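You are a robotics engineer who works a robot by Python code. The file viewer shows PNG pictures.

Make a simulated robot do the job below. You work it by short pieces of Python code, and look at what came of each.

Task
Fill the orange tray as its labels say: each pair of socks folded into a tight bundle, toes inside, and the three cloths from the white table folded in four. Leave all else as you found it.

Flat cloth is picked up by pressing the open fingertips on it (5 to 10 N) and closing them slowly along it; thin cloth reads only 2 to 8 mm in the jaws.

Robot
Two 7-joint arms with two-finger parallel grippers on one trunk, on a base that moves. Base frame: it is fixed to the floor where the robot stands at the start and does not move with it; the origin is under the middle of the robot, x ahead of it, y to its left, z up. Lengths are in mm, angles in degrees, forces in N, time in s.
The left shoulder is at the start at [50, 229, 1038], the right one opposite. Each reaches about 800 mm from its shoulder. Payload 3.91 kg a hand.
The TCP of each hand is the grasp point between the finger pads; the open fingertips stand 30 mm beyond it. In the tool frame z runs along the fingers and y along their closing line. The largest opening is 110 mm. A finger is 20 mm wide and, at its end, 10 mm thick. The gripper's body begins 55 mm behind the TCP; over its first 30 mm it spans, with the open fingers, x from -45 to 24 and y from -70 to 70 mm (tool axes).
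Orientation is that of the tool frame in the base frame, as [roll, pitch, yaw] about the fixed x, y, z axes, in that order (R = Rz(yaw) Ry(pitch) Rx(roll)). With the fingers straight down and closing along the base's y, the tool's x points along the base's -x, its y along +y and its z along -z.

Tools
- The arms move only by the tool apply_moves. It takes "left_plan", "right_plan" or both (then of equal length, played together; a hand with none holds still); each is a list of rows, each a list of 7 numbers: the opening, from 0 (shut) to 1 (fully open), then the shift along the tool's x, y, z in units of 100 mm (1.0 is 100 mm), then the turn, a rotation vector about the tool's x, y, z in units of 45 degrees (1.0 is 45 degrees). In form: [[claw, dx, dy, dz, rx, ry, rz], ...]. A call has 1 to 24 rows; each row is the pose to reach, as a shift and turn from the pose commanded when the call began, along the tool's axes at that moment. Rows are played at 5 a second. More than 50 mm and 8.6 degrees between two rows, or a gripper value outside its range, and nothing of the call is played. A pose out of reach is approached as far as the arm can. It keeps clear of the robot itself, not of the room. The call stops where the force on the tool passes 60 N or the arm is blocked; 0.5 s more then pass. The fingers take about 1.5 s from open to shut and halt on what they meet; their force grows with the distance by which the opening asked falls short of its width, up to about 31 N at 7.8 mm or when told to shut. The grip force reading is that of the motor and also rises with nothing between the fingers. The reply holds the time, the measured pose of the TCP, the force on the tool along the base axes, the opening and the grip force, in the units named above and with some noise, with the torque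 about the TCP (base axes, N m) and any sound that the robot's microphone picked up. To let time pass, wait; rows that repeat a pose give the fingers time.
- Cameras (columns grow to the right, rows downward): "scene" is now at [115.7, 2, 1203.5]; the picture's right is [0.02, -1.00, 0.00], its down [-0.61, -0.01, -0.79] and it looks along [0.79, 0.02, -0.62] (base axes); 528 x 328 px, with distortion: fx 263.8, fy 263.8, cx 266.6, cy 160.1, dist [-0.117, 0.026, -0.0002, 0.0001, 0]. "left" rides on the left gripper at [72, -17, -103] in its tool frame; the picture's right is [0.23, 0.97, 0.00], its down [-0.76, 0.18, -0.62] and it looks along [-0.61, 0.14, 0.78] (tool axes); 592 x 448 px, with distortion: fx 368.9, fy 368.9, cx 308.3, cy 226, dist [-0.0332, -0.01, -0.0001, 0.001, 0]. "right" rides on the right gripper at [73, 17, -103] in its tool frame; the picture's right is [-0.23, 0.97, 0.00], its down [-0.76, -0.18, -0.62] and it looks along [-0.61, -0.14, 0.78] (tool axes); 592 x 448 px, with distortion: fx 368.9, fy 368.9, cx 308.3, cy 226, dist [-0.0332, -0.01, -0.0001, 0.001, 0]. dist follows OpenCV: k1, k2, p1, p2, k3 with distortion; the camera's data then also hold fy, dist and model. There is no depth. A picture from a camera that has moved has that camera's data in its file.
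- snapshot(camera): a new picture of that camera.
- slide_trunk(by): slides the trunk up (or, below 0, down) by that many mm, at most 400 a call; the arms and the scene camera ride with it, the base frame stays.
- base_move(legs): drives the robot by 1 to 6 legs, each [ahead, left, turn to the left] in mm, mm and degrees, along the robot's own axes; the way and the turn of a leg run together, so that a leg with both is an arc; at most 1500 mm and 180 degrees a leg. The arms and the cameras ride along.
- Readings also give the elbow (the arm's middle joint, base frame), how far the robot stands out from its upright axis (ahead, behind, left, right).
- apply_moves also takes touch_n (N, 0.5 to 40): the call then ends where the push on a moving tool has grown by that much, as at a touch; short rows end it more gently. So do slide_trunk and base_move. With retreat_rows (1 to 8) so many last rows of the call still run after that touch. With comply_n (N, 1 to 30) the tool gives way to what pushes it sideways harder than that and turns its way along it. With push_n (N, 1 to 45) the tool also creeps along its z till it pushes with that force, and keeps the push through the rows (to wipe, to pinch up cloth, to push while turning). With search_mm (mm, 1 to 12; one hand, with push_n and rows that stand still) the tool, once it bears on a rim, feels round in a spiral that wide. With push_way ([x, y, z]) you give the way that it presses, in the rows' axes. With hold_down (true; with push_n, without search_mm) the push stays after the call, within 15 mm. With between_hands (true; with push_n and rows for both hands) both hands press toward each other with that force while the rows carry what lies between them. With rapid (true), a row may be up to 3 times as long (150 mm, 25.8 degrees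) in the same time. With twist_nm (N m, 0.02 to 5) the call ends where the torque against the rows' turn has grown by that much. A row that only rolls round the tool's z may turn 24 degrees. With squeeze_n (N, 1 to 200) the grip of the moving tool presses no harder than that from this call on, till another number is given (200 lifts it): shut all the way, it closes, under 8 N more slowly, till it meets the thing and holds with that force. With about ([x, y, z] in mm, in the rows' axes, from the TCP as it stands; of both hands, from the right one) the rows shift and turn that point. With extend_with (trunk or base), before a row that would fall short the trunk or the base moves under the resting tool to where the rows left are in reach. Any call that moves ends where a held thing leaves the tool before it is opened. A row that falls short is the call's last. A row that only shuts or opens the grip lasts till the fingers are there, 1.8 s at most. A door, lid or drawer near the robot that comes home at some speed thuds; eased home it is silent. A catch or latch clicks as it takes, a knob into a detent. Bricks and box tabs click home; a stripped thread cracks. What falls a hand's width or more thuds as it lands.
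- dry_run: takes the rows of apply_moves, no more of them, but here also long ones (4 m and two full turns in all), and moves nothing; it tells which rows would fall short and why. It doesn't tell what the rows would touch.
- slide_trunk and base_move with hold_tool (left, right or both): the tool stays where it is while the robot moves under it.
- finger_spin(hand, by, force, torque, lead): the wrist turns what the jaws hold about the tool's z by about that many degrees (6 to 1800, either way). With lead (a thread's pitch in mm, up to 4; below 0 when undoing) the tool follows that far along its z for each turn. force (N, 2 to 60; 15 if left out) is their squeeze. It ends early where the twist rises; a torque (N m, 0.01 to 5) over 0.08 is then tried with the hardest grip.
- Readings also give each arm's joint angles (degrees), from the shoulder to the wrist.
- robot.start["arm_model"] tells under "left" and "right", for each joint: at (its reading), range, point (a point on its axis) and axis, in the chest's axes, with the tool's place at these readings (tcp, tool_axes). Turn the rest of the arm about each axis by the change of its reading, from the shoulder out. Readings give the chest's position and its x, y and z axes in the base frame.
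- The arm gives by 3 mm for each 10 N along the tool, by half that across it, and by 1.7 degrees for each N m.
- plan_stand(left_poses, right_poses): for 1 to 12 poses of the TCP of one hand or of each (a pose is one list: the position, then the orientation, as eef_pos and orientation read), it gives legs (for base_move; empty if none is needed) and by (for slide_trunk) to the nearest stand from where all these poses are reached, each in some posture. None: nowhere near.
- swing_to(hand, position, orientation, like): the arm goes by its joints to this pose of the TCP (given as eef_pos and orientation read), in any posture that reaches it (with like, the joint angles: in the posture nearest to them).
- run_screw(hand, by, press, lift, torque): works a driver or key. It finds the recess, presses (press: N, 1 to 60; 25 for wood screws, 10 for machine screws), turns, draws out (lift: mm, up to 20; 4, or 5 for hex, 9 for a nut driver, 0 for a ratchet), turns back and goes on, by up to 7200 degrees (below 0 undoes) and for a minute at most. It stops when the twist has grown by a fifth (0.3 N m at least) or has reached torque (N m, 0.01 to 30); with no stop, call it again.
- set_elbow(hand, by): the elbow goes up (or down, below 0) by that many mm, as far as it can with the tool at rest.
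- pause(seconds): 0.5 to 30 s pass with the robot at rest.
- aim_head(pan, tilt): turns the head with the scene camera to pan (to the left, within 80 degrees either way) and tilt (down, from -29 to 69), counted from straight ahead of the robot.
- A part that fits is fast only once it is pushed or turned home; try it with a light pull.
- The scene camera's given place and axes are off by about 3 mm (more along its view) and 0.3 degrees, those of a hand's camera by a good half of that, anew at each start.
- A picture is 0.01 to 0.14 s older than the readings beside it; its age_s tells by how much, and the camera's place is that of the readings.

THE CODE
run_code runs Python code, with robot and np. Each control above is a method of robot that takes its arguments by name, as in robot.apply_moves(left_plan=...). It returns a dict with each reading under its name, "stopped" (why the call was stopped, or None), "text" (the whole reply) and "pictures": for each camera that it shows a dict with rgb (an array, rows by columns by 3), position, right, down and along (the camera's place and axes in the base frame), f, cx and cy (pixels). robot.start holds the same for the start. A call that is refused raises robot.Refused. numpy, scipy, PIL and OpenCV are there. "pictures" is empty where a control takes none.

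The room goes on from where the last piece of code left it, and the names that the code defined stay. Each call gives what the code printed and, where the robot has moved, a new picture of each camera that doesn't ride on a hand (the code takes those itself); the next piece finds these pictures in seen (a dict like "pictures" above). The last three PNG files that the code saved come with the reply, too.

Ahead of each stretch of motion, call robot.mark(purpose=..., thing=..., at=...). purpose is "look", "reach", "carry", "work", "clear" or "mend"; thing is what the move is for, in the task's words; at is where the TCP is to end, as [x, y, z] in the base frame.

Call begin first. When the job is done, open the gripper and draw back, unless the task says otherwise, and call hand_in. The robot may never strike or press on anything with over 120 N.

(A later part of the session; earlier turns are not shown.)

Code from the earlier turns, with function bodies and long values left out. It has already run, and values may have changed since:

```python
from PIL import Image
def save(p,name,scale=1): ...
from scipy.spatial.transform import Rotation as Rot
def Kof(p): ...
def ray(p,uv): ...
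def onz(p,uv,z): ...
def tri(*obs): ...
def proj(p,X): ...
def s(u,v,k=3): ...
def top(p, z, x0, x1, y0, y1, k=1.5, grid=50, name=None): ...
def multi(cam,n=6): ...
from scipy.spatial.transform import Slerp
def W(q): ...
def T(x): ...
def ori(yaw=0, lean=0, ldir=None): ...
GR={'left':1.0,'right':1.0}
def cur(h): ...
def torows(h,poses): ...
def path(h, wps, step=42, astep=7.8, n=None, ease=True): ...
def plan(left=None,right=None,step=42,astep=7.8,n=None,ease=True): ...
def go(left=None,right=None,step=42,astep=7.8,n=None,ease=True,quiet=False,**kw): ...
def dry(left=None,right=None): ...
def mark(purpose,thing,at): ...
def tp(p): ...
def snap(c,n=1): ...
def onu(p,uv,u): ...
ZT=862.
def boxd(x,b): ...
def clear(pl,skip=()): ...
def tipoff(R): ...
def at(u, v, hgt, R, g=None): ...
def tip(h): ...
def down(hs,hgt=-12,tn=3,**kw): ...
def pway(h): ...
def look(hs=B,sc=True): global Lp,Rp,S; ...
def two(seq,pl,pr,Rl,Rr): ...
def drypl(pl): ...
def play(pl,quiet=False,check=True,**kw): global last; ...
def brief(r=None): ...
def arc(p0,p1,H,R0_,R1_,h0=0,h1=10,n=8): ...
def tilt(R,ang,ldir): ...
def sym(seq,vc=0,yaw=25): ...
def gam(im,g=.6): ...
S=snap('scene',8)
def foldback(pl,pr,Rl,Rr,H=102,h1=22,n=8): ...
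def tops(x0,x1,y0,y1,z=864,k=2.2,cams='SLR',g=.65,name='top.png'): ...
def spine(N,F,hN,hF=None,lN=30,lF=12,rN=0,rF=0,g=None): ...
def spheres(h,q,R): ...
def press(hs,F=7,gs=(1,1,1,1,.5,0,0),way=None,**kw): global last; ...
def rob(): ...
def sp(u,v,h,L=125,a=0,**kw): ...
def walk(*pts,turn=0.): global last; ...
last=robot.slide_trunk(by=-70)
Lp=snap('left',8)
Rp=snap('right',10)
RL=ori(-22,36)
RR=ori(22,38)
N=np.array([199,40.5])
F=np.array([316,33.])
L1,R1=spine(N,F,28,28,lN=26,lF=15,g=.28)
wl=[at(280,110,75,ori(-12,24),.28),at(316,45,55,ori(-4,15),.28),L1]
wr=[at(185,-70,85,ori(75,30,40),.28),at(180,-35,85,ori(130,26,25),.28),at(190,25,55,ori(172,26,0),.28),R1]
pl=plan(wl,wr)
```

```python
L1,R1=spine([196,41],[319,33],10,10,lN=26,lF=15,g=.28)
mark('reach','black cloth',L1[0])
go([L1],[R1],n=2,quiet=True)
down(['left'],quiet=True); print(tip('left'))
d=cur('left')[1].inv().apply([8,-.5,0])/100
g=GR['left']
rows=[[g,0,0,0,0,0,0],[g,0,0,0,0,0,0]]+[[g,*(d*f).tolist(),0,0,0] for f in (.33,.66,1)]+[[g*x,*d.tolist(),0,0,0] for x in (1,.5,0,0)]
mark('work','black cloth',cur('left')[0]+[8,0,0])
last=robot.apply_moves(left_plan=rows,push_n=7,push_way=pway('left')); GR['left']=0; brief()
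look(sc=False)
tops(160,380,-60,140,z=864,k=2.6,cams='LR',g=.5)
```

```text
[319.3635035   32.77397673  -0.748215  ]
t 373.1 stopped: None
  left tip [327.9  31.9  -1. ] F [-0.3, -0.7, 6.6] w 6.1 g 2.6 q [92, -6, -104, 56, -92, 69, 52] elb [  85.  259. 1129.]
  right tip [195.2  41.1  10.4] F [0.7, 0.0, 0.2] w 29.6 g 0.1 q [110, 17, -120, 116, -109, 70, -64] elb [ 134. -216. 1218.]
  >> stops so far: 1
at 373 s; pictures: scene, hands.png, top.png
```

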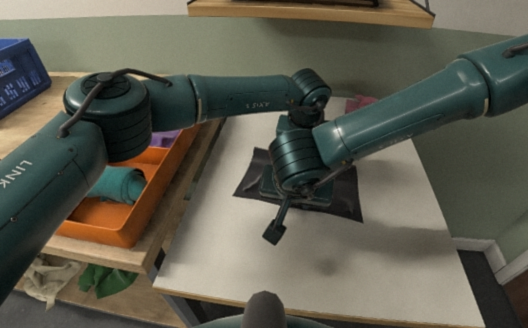

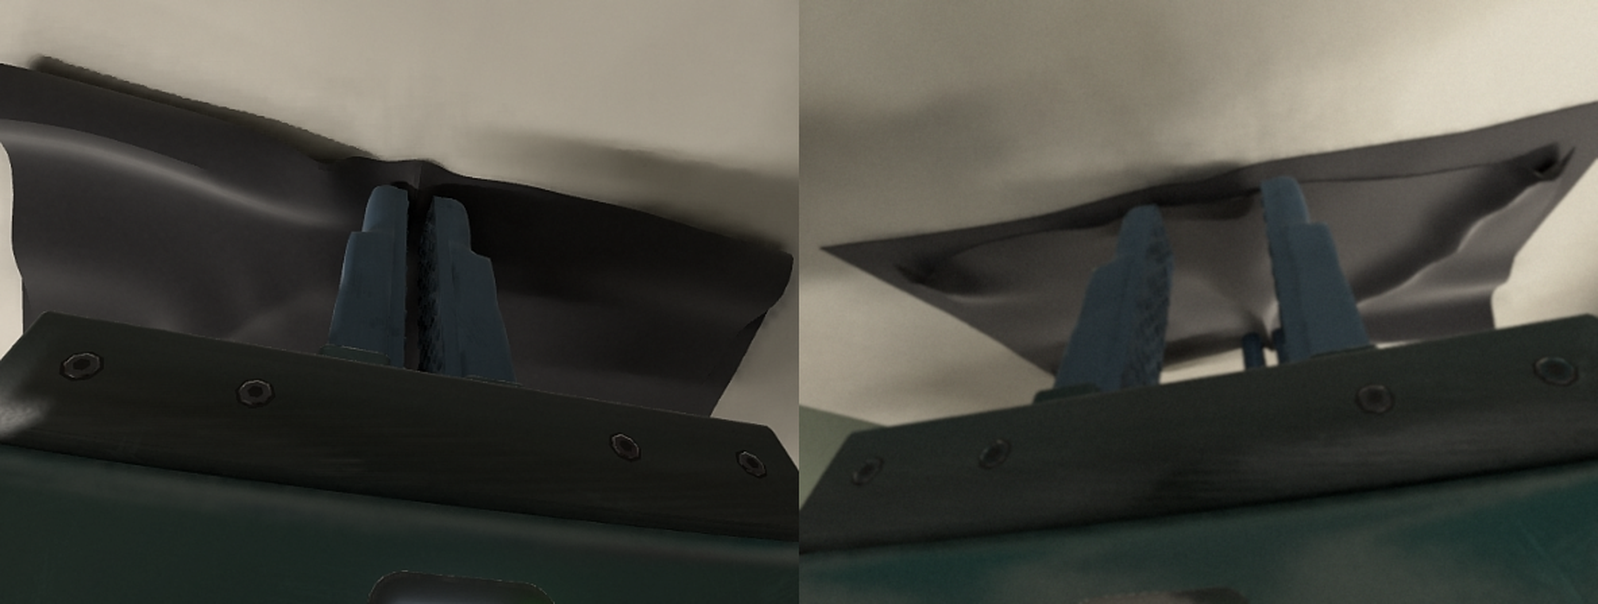

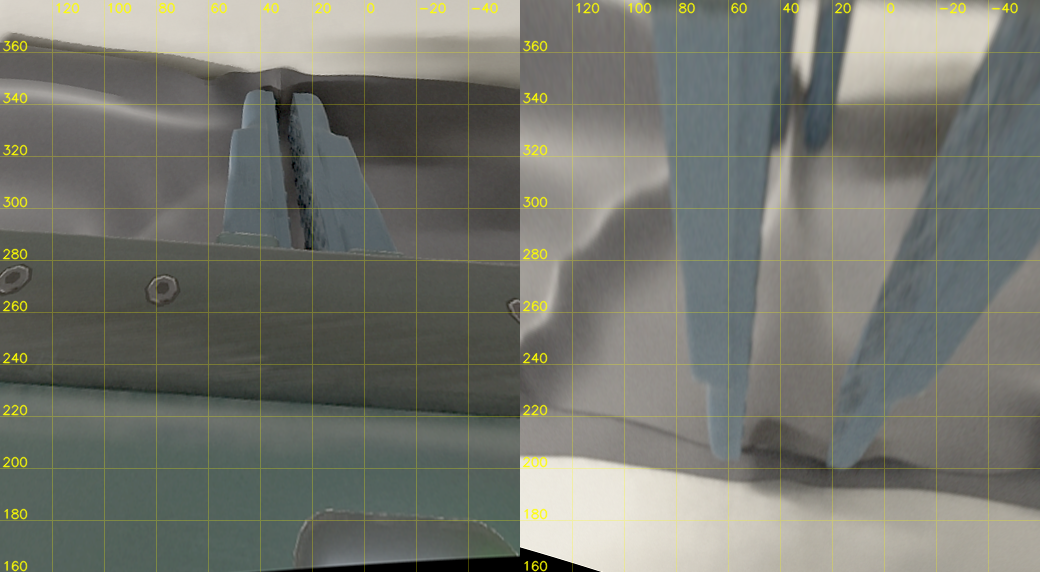

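```python
r=robot.snapshot(camera='left'); print(r['text'])
im=Image.fromarray(gam(Rp['rgb'],.5)[90:230,150:450]).resize((1500,700),Image.LANCZOS); im.save('crop.png')
```

```text
taken
at 373 s; pictures: crop.png
```

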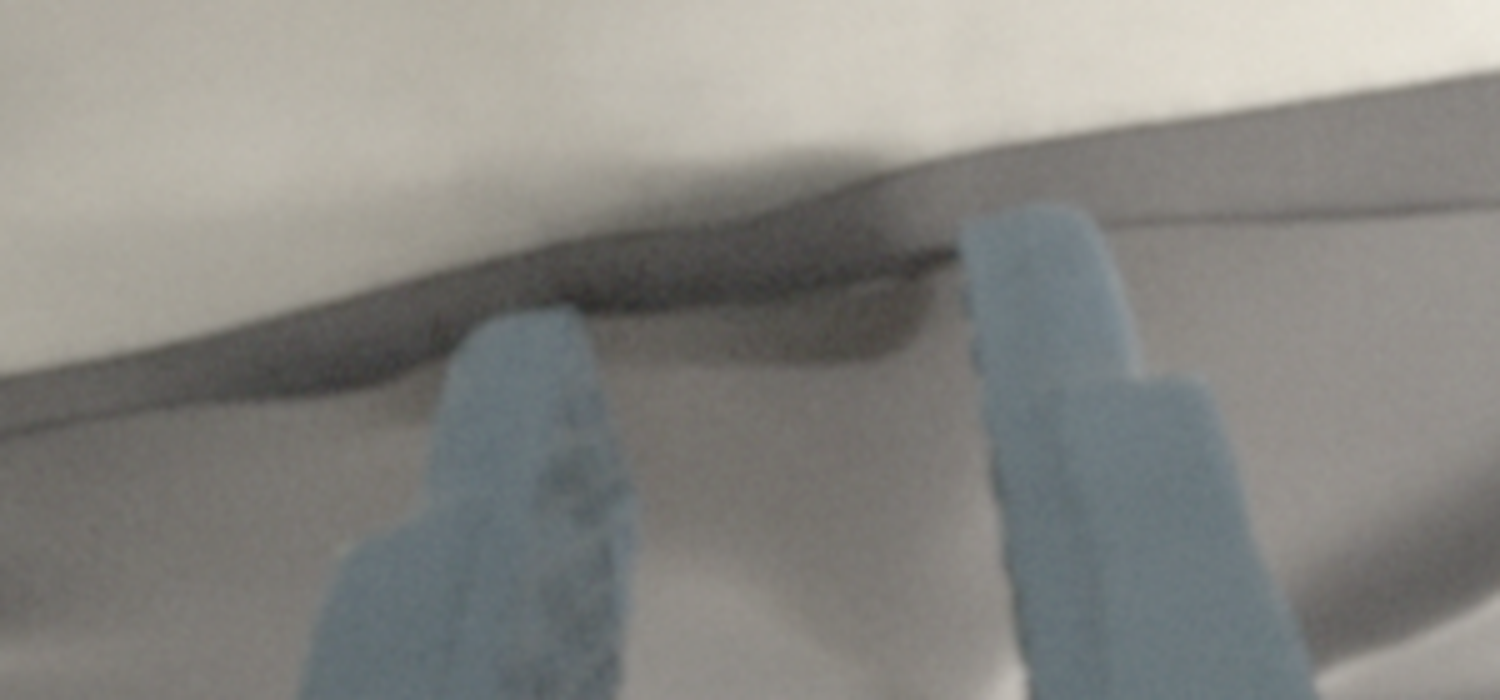

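```python
_,R1=spine([200.5,41],[327,32],-10,0,lN=26,lF=15,g=.28)
mark('reach','black cloth',R1[0]+[0,0,10])
_,R2=spine([200.5,41],[327,32],4,0,lN=26,lF=15,g=.28)
go(None,[R2,R1],step=5,ease=False,touch_n=3)
look(sc=False)
im=Image.fromarray(gam(Rp['rgb'],.5)[90:230,150:450]).resize((1500,700),Image.LANCZOS); im.save('crop.png')
```

```text
t 374.5 stopped: stopped in row 5 (right hand): the force on the tool changed by as much as was asked; the commanded pose now lies on the row's line, as far along as the tool got
  left tip [328.1  32.1  -0.7] F [-0.4, 0.3, 1.2] w 1.9 g 30.8 q [92, -6, -104, 56, -92, 69, 52] elb [  85.  259. 1129.]
  right tip [200.3  40.8  -0.5] F [0.8, 0.2, 0.2] w 29.6 g 0.0 q [108, 16, -121, 115, -110, 69, -64] elb [ 136. -214. 1210.]
  >> stops so far: 1
at 375 s; pictures: scene, hands.png, crop.png
```

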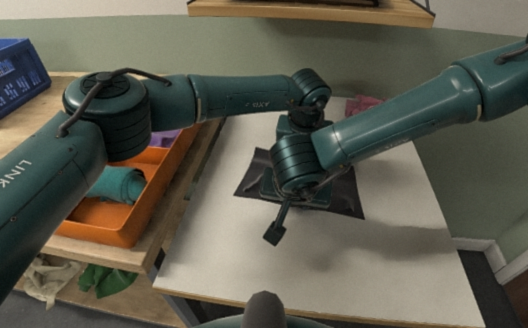

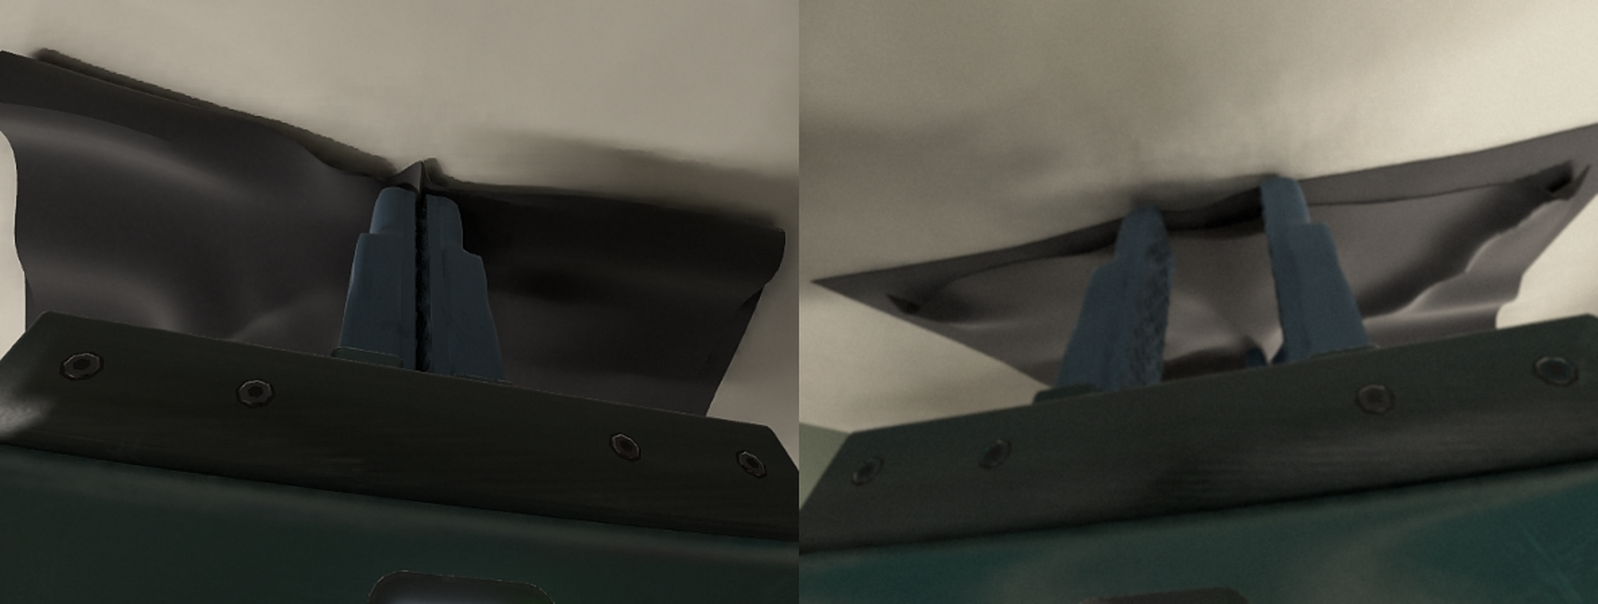

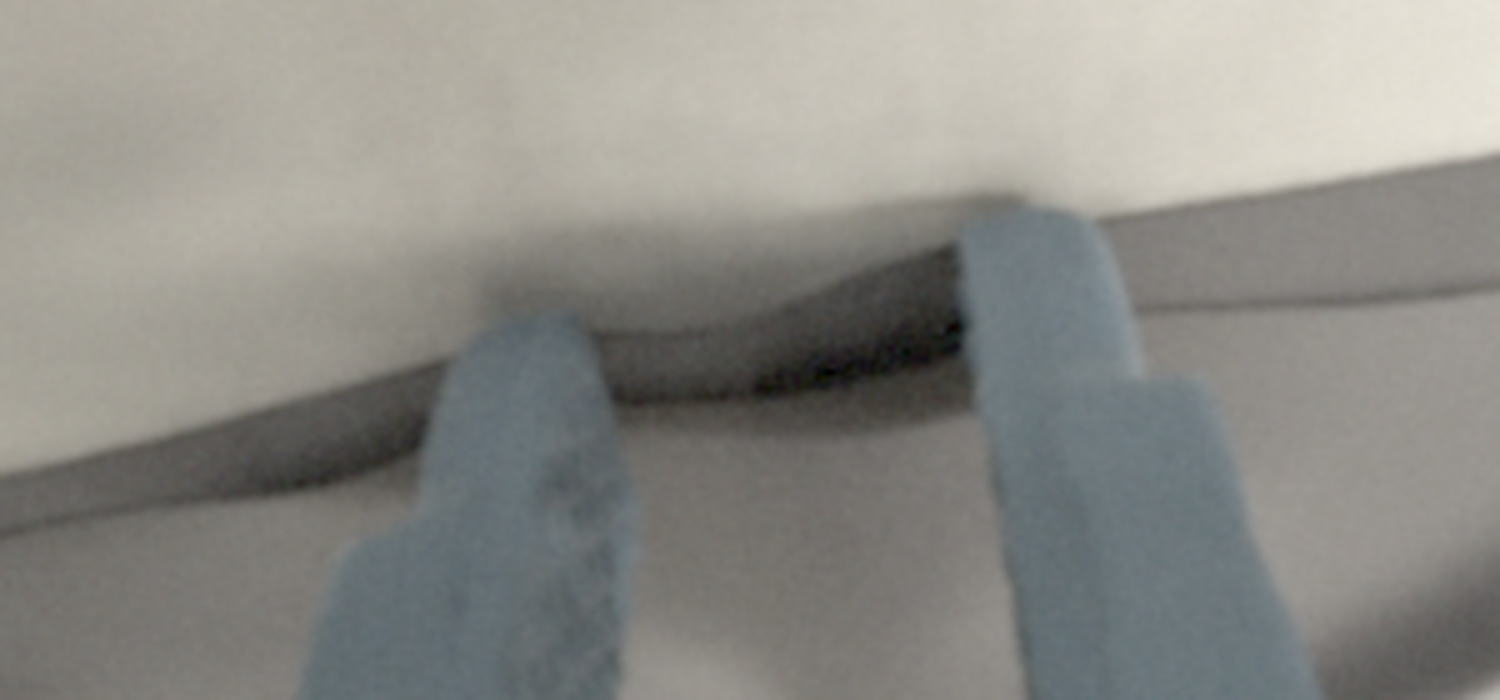

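```python
Rr=cur('right')[1]
mark('reach','black cloth',cur('right')[0]+[6,0,0])
go(None,[at(201,40.8,3.5,Rr),at(206.5,40.5,3.5,Rr),at(206.5,40.5,0,Rr)],step=4,ease=False,quiet=True)
mark('work','black cloth',cur('right')[0])
press(['right'],7,gs=[1,1,1,.5,0,0,0])
look(sc=False)
im=Image.fromarray(gam(Rp['rgb'],.5)[90:230,150:450]).resize((1500,700),Image.LANCZOS); im.save('crop.png')
```

```text
t 383.1 stopped: None
  left tip [327.7  31.9  -0.7] F [-0.8, 0.2, 1.1] w 1.9 g 30.8 q [92, -6, -104, 56, -92, 69, 52] elb [  85.  259. 1129.]
  right tip [206.4  40.9  -0.7] F [1.5, -1.1, 6.8] w 5.7 g 4.3 q [108, 16, -121, 114, -110, 69, -65] elb [ 137. -213. 1209.]
  >> stops so far: 1
at 383 s; pictures: scene, hands.png, crop.png
```

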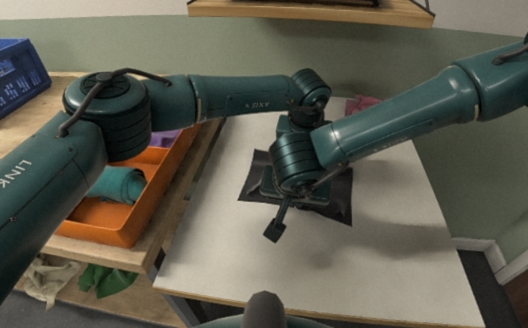

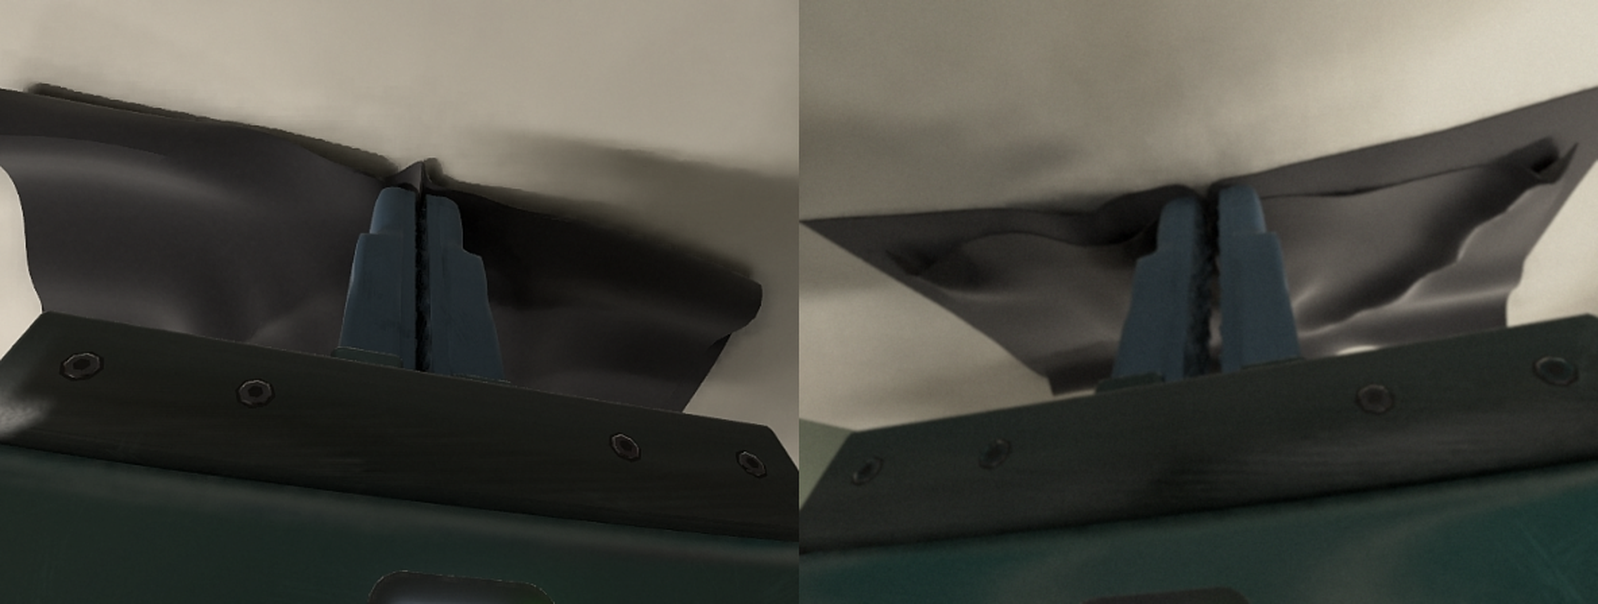

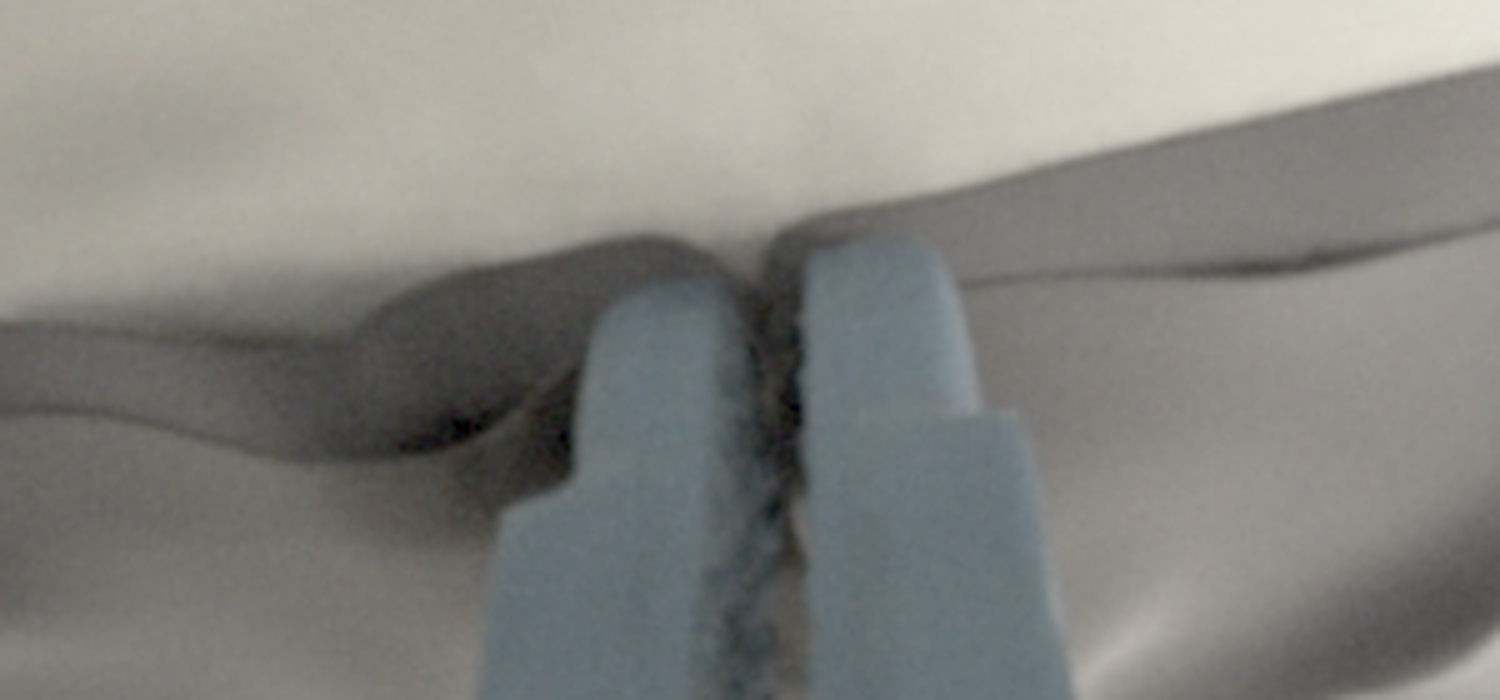

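```python
last=robot.pause(seconds=.6); brief()
L1,R1=spine([204,41],[326,33],45,45,lN=26,lF=16)
mark('work','black cloth',(L1[0]+R1[0])/2)
go([L1],[R1],step=12)
look()
```

```text
t 383.7 stopped: None
  left tip [327.7  31.9  -0.7] F [-0.8, 0.2, 1.1] w 1.9 g 30.9 q [92, -6, -104, 56, -92, 69, 52] elb [  85.  259. 1129.]
  right tip [206.4  40.9  -0.7] F [1.4, -0.9, 6.6] w 5.7 g 4.3 q [108, 16, -121, 114, -110, 69, -65] elb [ 137. -213. 1209.]
  >> stops so far: 1
t 385.2 stopped: None
  left tip [326.1  33.1  44.4] F [-0.2, 0.0, -0.6] w 1.9 g 30.6 q [96, -5, -102, 59, -91, 73, 53] elb [  84.  265. 1155.]
  right tip [204.4  40.5  41.5] F [0.8, 0.0, -0.1] w 1.9 g 30.7 q [112, 18, -117, 115, -104, 71, -69] elb [ 128. -226. 1232.]
  >> stops so far: 1
at 385 s; pictures: scene, hands.png, scene.png
```

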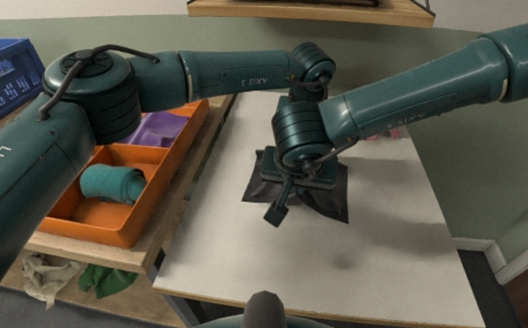

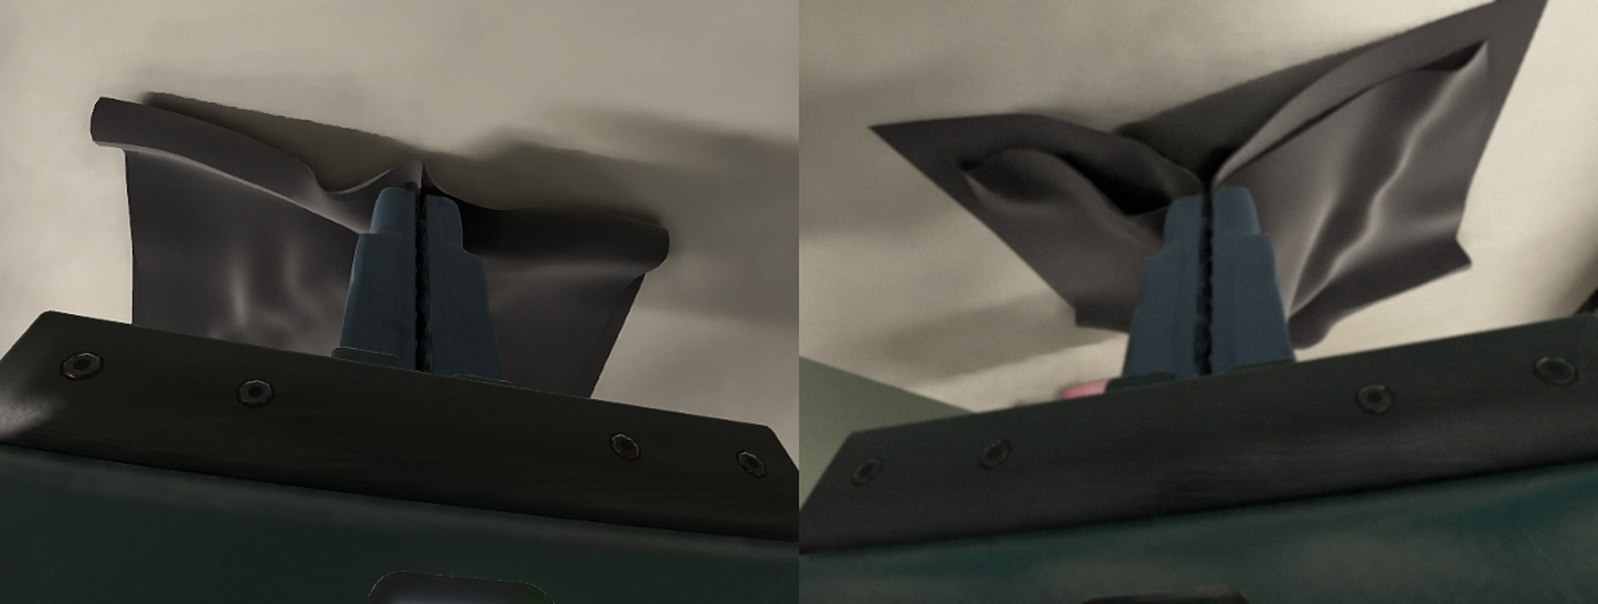

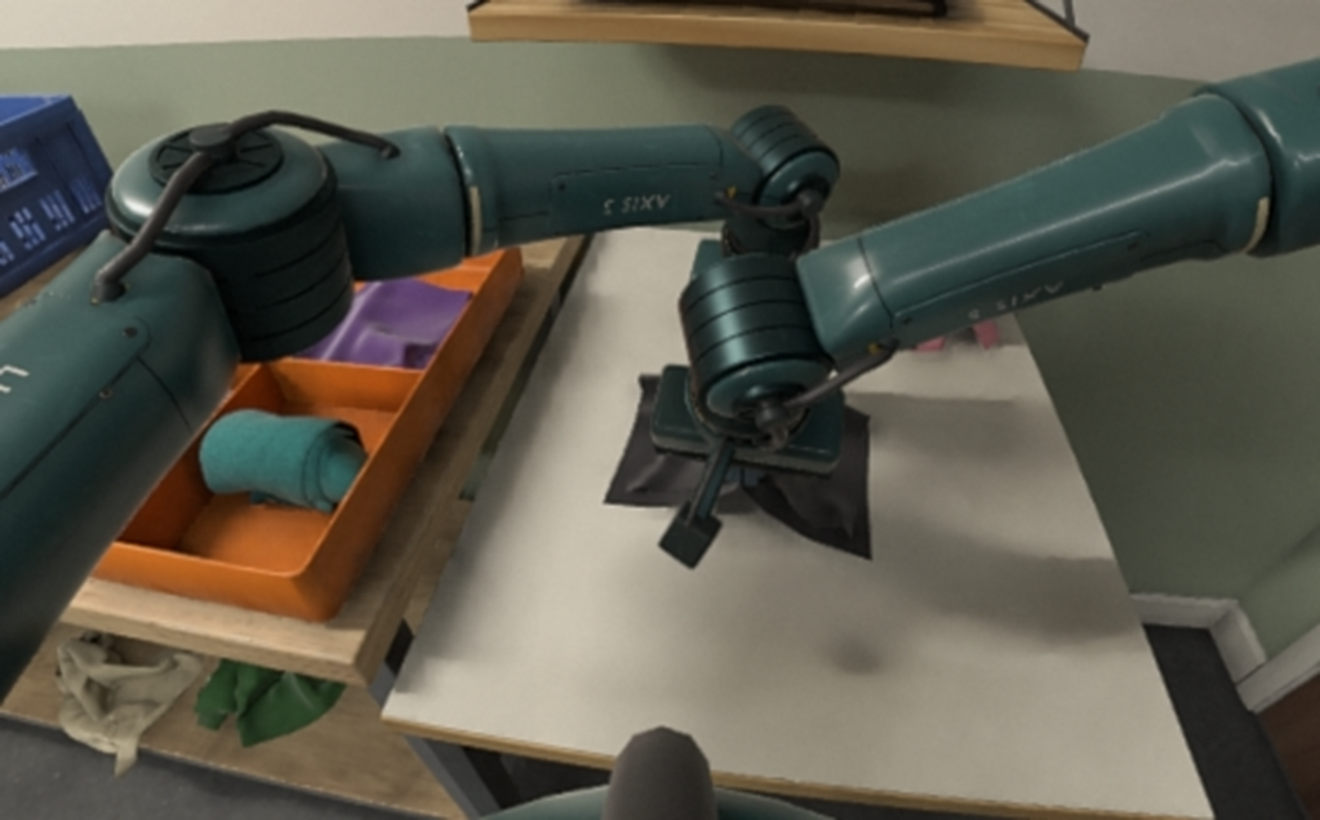

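```python
def virt(w,stand,dz=0):
    # pose wanted from a future stand -> same pose relative to the robot as it stands now
    p=rob(); Rz=Rot.from_euler('z',p[2]-stand[2],degrees=True)
    q=Rz.apply(np.array(w[0])-[stand[0],stand[1],dz])+[p[0],p[1],0]
    return (q,Rz*w[1],w[2])
def vdry(pre,seq,stand,dz=0):
    allp=[(virt(l,(rob()[0],rob()[1],rob()[2]),dz),virt(r,(rob()[0],rob()[1],rob()[2]),dz)) for l,r in pre]+[(virt(l,stand,dz),virt(r,stand,dz)) for l,r in seq]
    pl=plan([a for a,b in allp],[b for a,b in allp]); return drypl(pl)
Ls=123
pre=[sp(262,37,110,L=Ls,a=-3,lN=26,lF=20),sp(232,45,235,L=Ls,a=4,lN=26,lF=24)]
seq=[sp(235,360,235,L=Ls,lN=25,lF=25),sp(340,352,222,L=Ls,lN=25,lF=26,rF=18,rN=4),sp(345,385,185,L=Ls,lN=25,lF=26,rF=16,rN=6),sp(345,470,135,L=Ls,lN=24,lF=24,rF=8,rN=10),sp(345,540,90,L=Ls,lN=23,lF=22,rF=0,rN=14),sp(345,572,55,L=Ls,lN=22,lF=22,rF=0,rN=16)]
for st in [(-300,400,0),(-300,430,0),(-300,400,8)]:
  for dz in (0,70):
    print(st,dz,vdry(pre,seq,st,dz)[:400])
```

```text
(-300, 400, 0) 0 every row is in reach
(-300, 400, 0) 70 every row is in reach
(-300, 430, 0) 0 left hand would fall short: row 10, 11 (row 10: the arm is stretched; short by 31.0 mm and 4.0 degrees; another posture of the arm reaches the last pose; with extend_with the robot looks for a place from which the rows are in reach)
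(-300, 430, 0) 70 every row is in reach
(-300, 400, 8) 0 left hand would fall short: row 9, 10, 11, 12, 13, 14, 15, 16 (row 9: joint 2 at its end (1 is at the shoulder); short by 25.0 mm and 4.0 degrees; no clear posture reaches the last pose from here; it does with the base 100.0 mm ahead and 0.0 to the left; it does with the tool turned by [8.0, -29.0, 0.0] degrees about the base axes; with extend_with the robot looks for a place from which the rows a
(-300, 400, 8) 70 left hand would fall short: row 9, 10, 11, 12, 13, 14, 15, 16 (row 9: joint 2 at its end (1 is at the shoulder); short by 36.0 mm and 5.0 degrees; no clear posture reaches the last pose from here; it does with the base 100.0 mm ahead and 0.0 to the left; it does with the tool turned by [8.0, -29.0, 0.0] degrees about the base axes; with extend_with the robot looks for a place from which the rows a
at 385 s; pictures: scene
```

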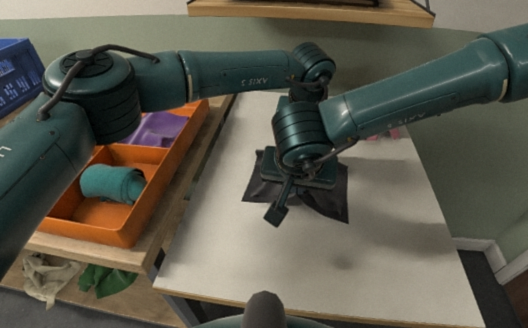

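```python
pre=[sp(264,37,125,L=Ls,a=-3,lN=26,lF=21),sp(252,70,232,L=Ls,a=8,lN=25,lF=26)]
pl=plan([a for a,b in pre],[b for a,b in pre],step=24); print(clear(pl),drypl(pl))
assert clear(pl).get('l:shelf',(99,))[0]>15
mark('work','black cloth',(pre[-1][0][0]+pre[-1][1][0])/2)
play(pl); look()
```

```text
{'l:shelf': (8, 4), 'l:table': (58, 0), 'r:table': (55, 0), 'hands': (8, 9)} every row is in reach
Traceback (most recent call last):
  File "code110", line 3, in <module>
    assert clear(pl).get('l:shelf',(99,))[0]>15
           ^^^^^^^^^^^^^^^^^^^^^^^^^^^^^^^^^^^^
AssertionError
at 385 s; pictures: scene
```

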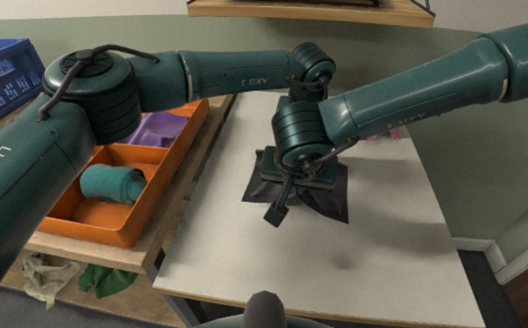

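```python
pre=[sp(254,38,115,L=Ls,a=-3,lN=29,lF=21),sp(236,62,232,L=Ls,a=8,lN=30,lF=23)]
pl=plan([a for a,b in pre],[b for a,b in pre],step=24); c=clear(pl); print(c,drypl(pl))
assert c.get('l:shelf',(99,))[0]>15 and c['hands'][0]>15
mark('work','black cloth',(pre[-1][0][0]+pre[-1][1][0])/2)
play(pl); look()
```

```text
{'l:shelf': (20, 4), 'l:table': (58, 0), 'r:table': (55, 0), 'hands': (26, 9)} every row is in reach
t 387.7 stopped: None
  left tip [296.   71.1 231.7] F [-0.3, 0.0, -0.7] w 1.9 g 31.0 q [116, 4, -94, 71, -86, 87, 67] elb [  51.  309. 1259.]
  right tip [175.5  53.1 232.7] F [1.0, 0.0, -0.1] w 1.9 g 31.5 q [131, 24, -100, 114, -82, 81, -91] elb [  73. -262. 1315.]
  >> stops so far: 1
at 388 s; pictures: scene, hands.png, scene.png
```

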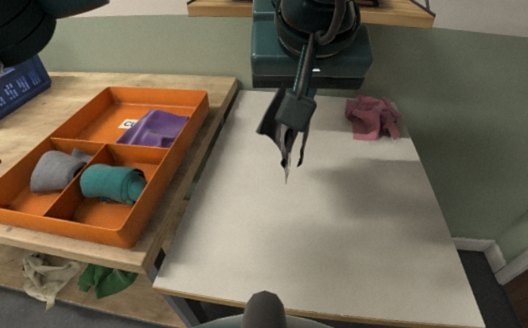

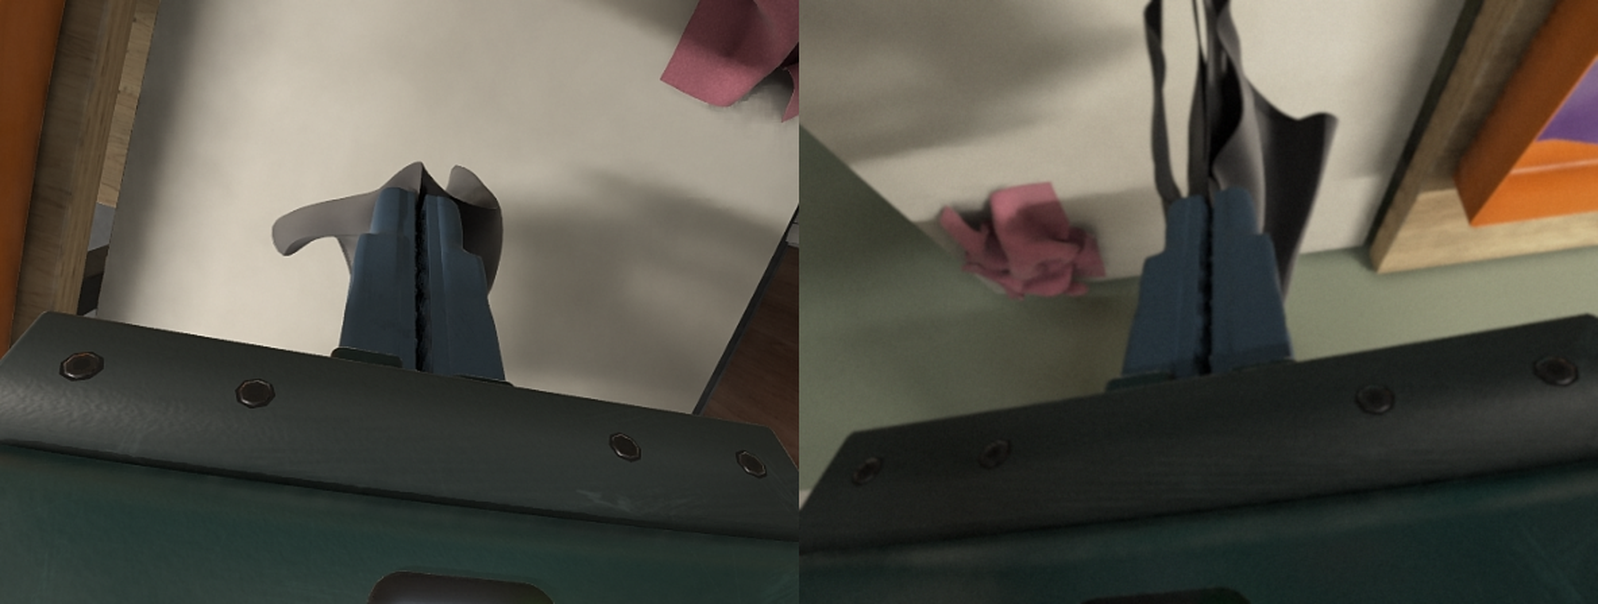

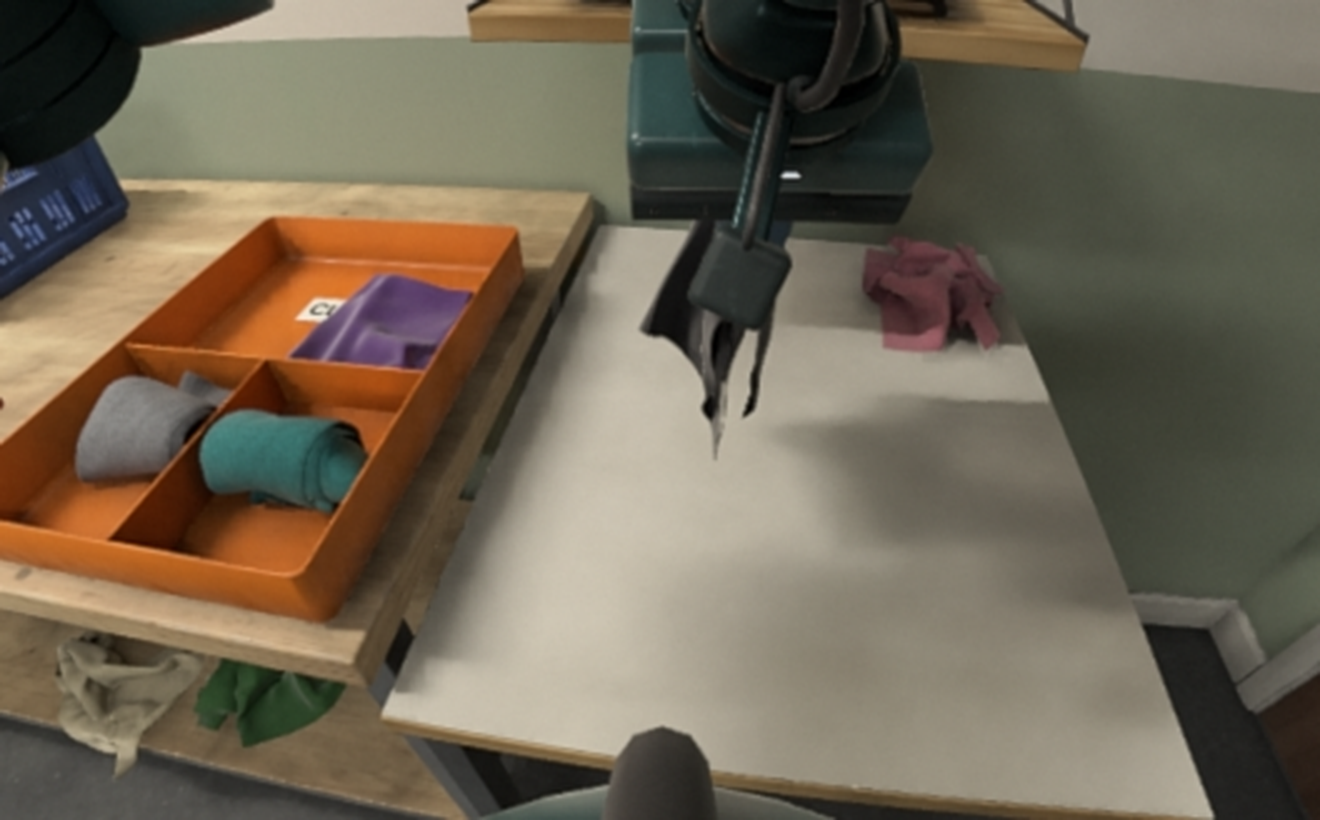

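```python
for nm,px,u in [('tip',(716,460),165),('tipL',(708,415),190),('tipR',(748,415),190)]:
    print(nm,(onu(S,s(*px,k=2.5),u)-[0,0,ZT]).round())
print('splay',tri((S,s(645,330,k=2.5)),(Lp,s(278,235,k=1.35)),(Rp,s(1330-799,118,k=1.35))))
seq=[sp(300,560,232,L=Ls,lN=27,lF=23,rN=6),sp(345,632,222,L=Ls,lN=24,lF=22,rN=14),sp(345,625,170,L=Ls,lN=24,lF=22,rN=14),sp(345,570,152,L=Ls,lN=24,lF=22,rN=12),sp(345,515,122,L=Ls,lN=24,lF=22,rN=10,rF=5),sp(345,475,95,L=Ls,lN=23,lF=22,rF=8,rN=8),sp(345,450,62,L=Ls,lN=22,lF=22,rF=10,rN=8)]
for st in [(-300,460,0),(-300,480,0),(-300,500,0)]:
    print(st,vdry([],seq,st,0)[:300])
p0=tp(robot.start['pictures']['scene']); top(p0,900,0,700,250,1100,k=1.2,grid=100,name='top.png'); Image.fromarray(p0['rgb']).resize((1320,820),Image.LANCZOS).save('scene.png')
```

```text
tip [165.  61. 107.]
tipL [190.  69. 123.]
tipR [190.  43. 127.]
splay (array([265.8, 123.7, 992.8]), [2.0, 1.6, 1.6])
(-300, 460, 0) left hand would fall short: row 14 (row 14: the arm is stretched; short by 6.0 mm and 0.0 degrees; no clear posture reaches the last pose from here; it does with the base 100.0 mm ahead and 0.0 to the left; it does with the tool turned by [11.0, -27.0, 5.0] degrees about the base axes; with extend_w
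(-300, 480, 0) left hand would fall short: row 13, 14 (row 13: the arm is stretched; short by 39.0 mm and 2.0 degrees; no clear posture reaches the last pose from here; it does with the base 100.0 mm ahead and 0.0 to the left; it does with the tool turned by [11.0, -27.0, 5.0] degrees about the base axes; with ext
(-300, 500, 0) left hand would fall short: row 11, 12, 13 (row 11: the arm is stretched; short by 39.0 mm and 3.0 degrees; no clear posture reaches the last pose from here; it does with the base 100.0 mm ahead and 0.0 to the left; it does with the tool turned by [11.0, -27.0, 5.0] degrees about the base axes; with
at 388 s; pictures: scene, top.png, scene.png
```

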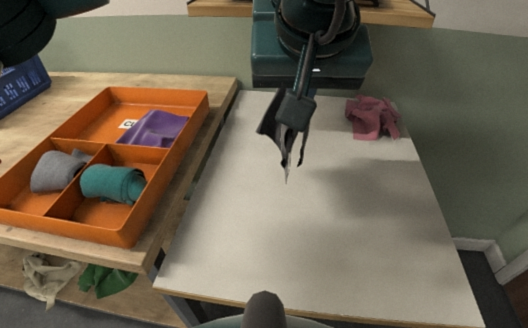

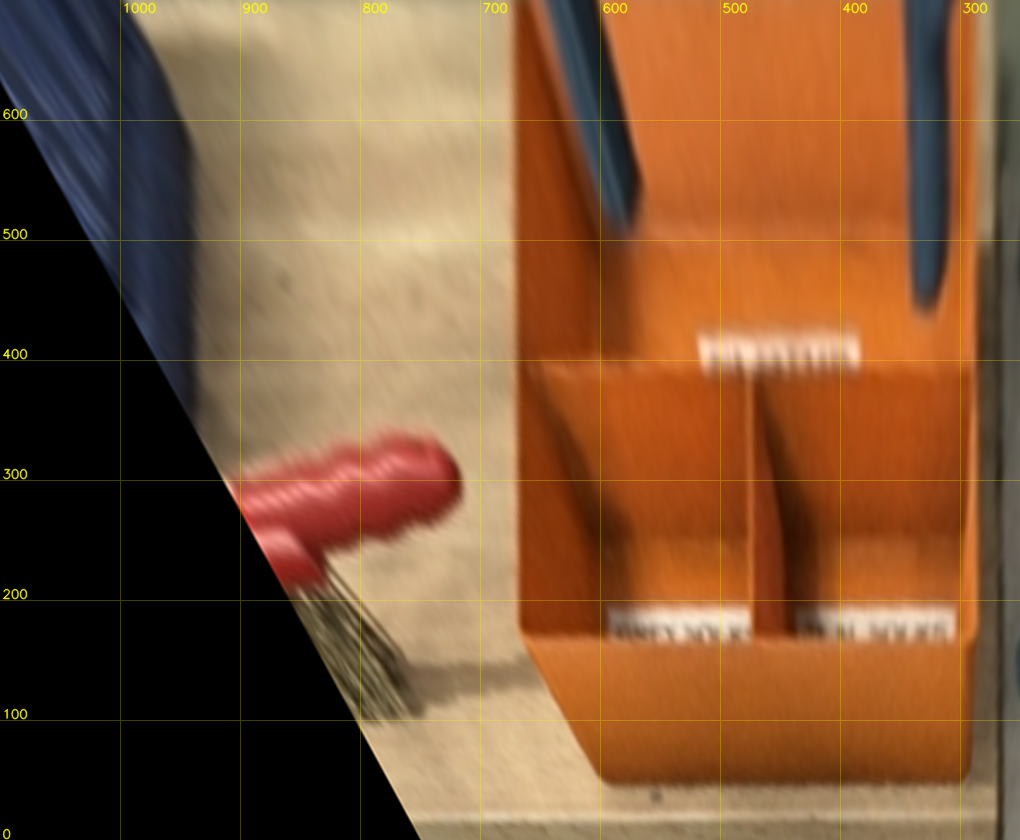

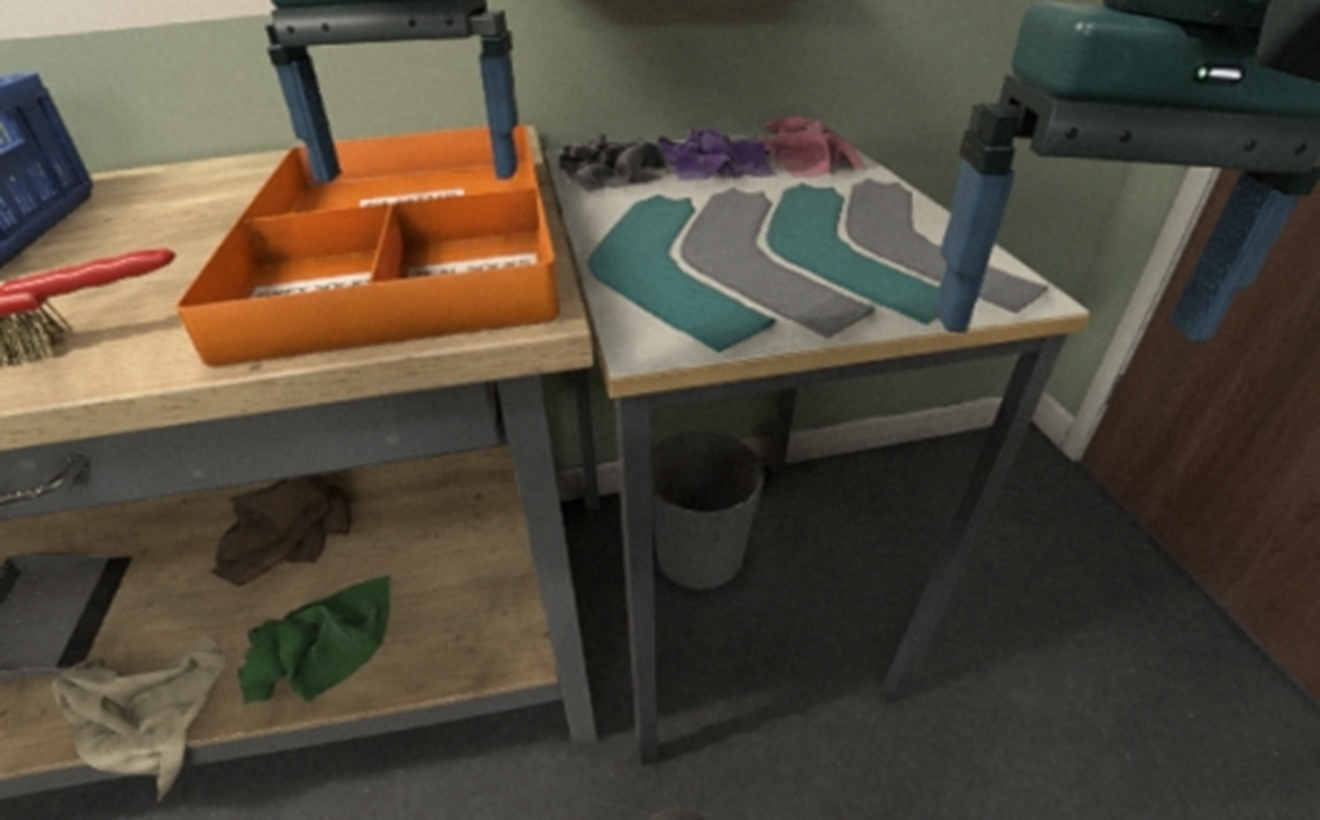

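```python
def mkseq(u=340):
    return [sp(290,545,232,L=Ls,lN=27,lF=23,rN=6),sp(u,628,218,L=Ls,lN=26,lF=24,rN=18),sp(u,618,170,L=Ls,lN=26,lF=24,rN=18),sp(u,570,152,L=Ls,lN=26,lF=24,rN=14,rF=2),sp(u,515,122,L=Ls,lN=25,lF=24,rN=10,rF=8),sp(u,475,95,L=Ls,lN=25,lF=24,rF=12,rN=6),sp(u,450,62,L=Ls,lN=24,lF=24,rF=14,rN=4)]
for st in [(-300,450,0),(-300,465,0),(-300,480,0)]:
    print(st,vdry([],mkseq(),st,0)[:200])
seq=mkseq()
def clr(seq):
    pl={'left':[],'right':[]}
    for (l0,r0),(l1,r1) in zip(seq[:-1],seq[1:]):
        for t in np.linspace(0,1,5):
            for h,a,b in (('left',l0,l1),('right',r0,r1)):
                pl[h].append((a[0]*(1-t)+b[0]*t,Slerp([0,1],Rot.concatenate([a[1],b[1]]))(t),0))
    return clear(pl)
print(clr(seq))
```

```text
(-300, 450, 0) every row is in reach
(-300, 465, 0) every row is in reach
(-300, 480, 0) every row is in reach
{'l:trayL': (56, 29), 'l:trayB': (59, 26), 'l:bench': (25, 29), 'l:table': (64, 29), 'r:socks': (15, 29), 'r:trayL': (61, 16), 'r:bench': (26, 29), 'r:table': (65, 29), 'hands': (22, 0)}
at 388 s; pictures: scene
```

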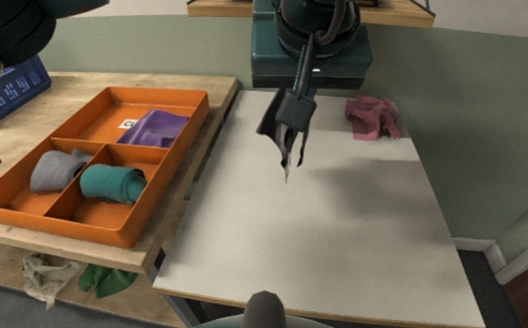

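```python
mark('carry','black cloth',[180,422,1120])
walk((-305,115),(-303,465),turn=0)
look()
```

```text
t 392.5 stopped: None
  left tip [237.9 420.1 231.5] F [-0.3, 0.1, -0.6] w 1.9 g 30.7 q [116, 4, -94, 71, -86, 87, 67] elb [  27.  688. 1259.]
  right tip [116.3 418.6 231.9] F [1.1, -0.3, -0.1] w 1.9 g 31.0 q [131, 24, -100, 114, -82, 81, -91] elb [ -26.  120. 1315.]
  >> stops so far: 1
robot [-300.9  457.     0.6]
at 393 s; pictures: scene, hands.png, scene.png
```

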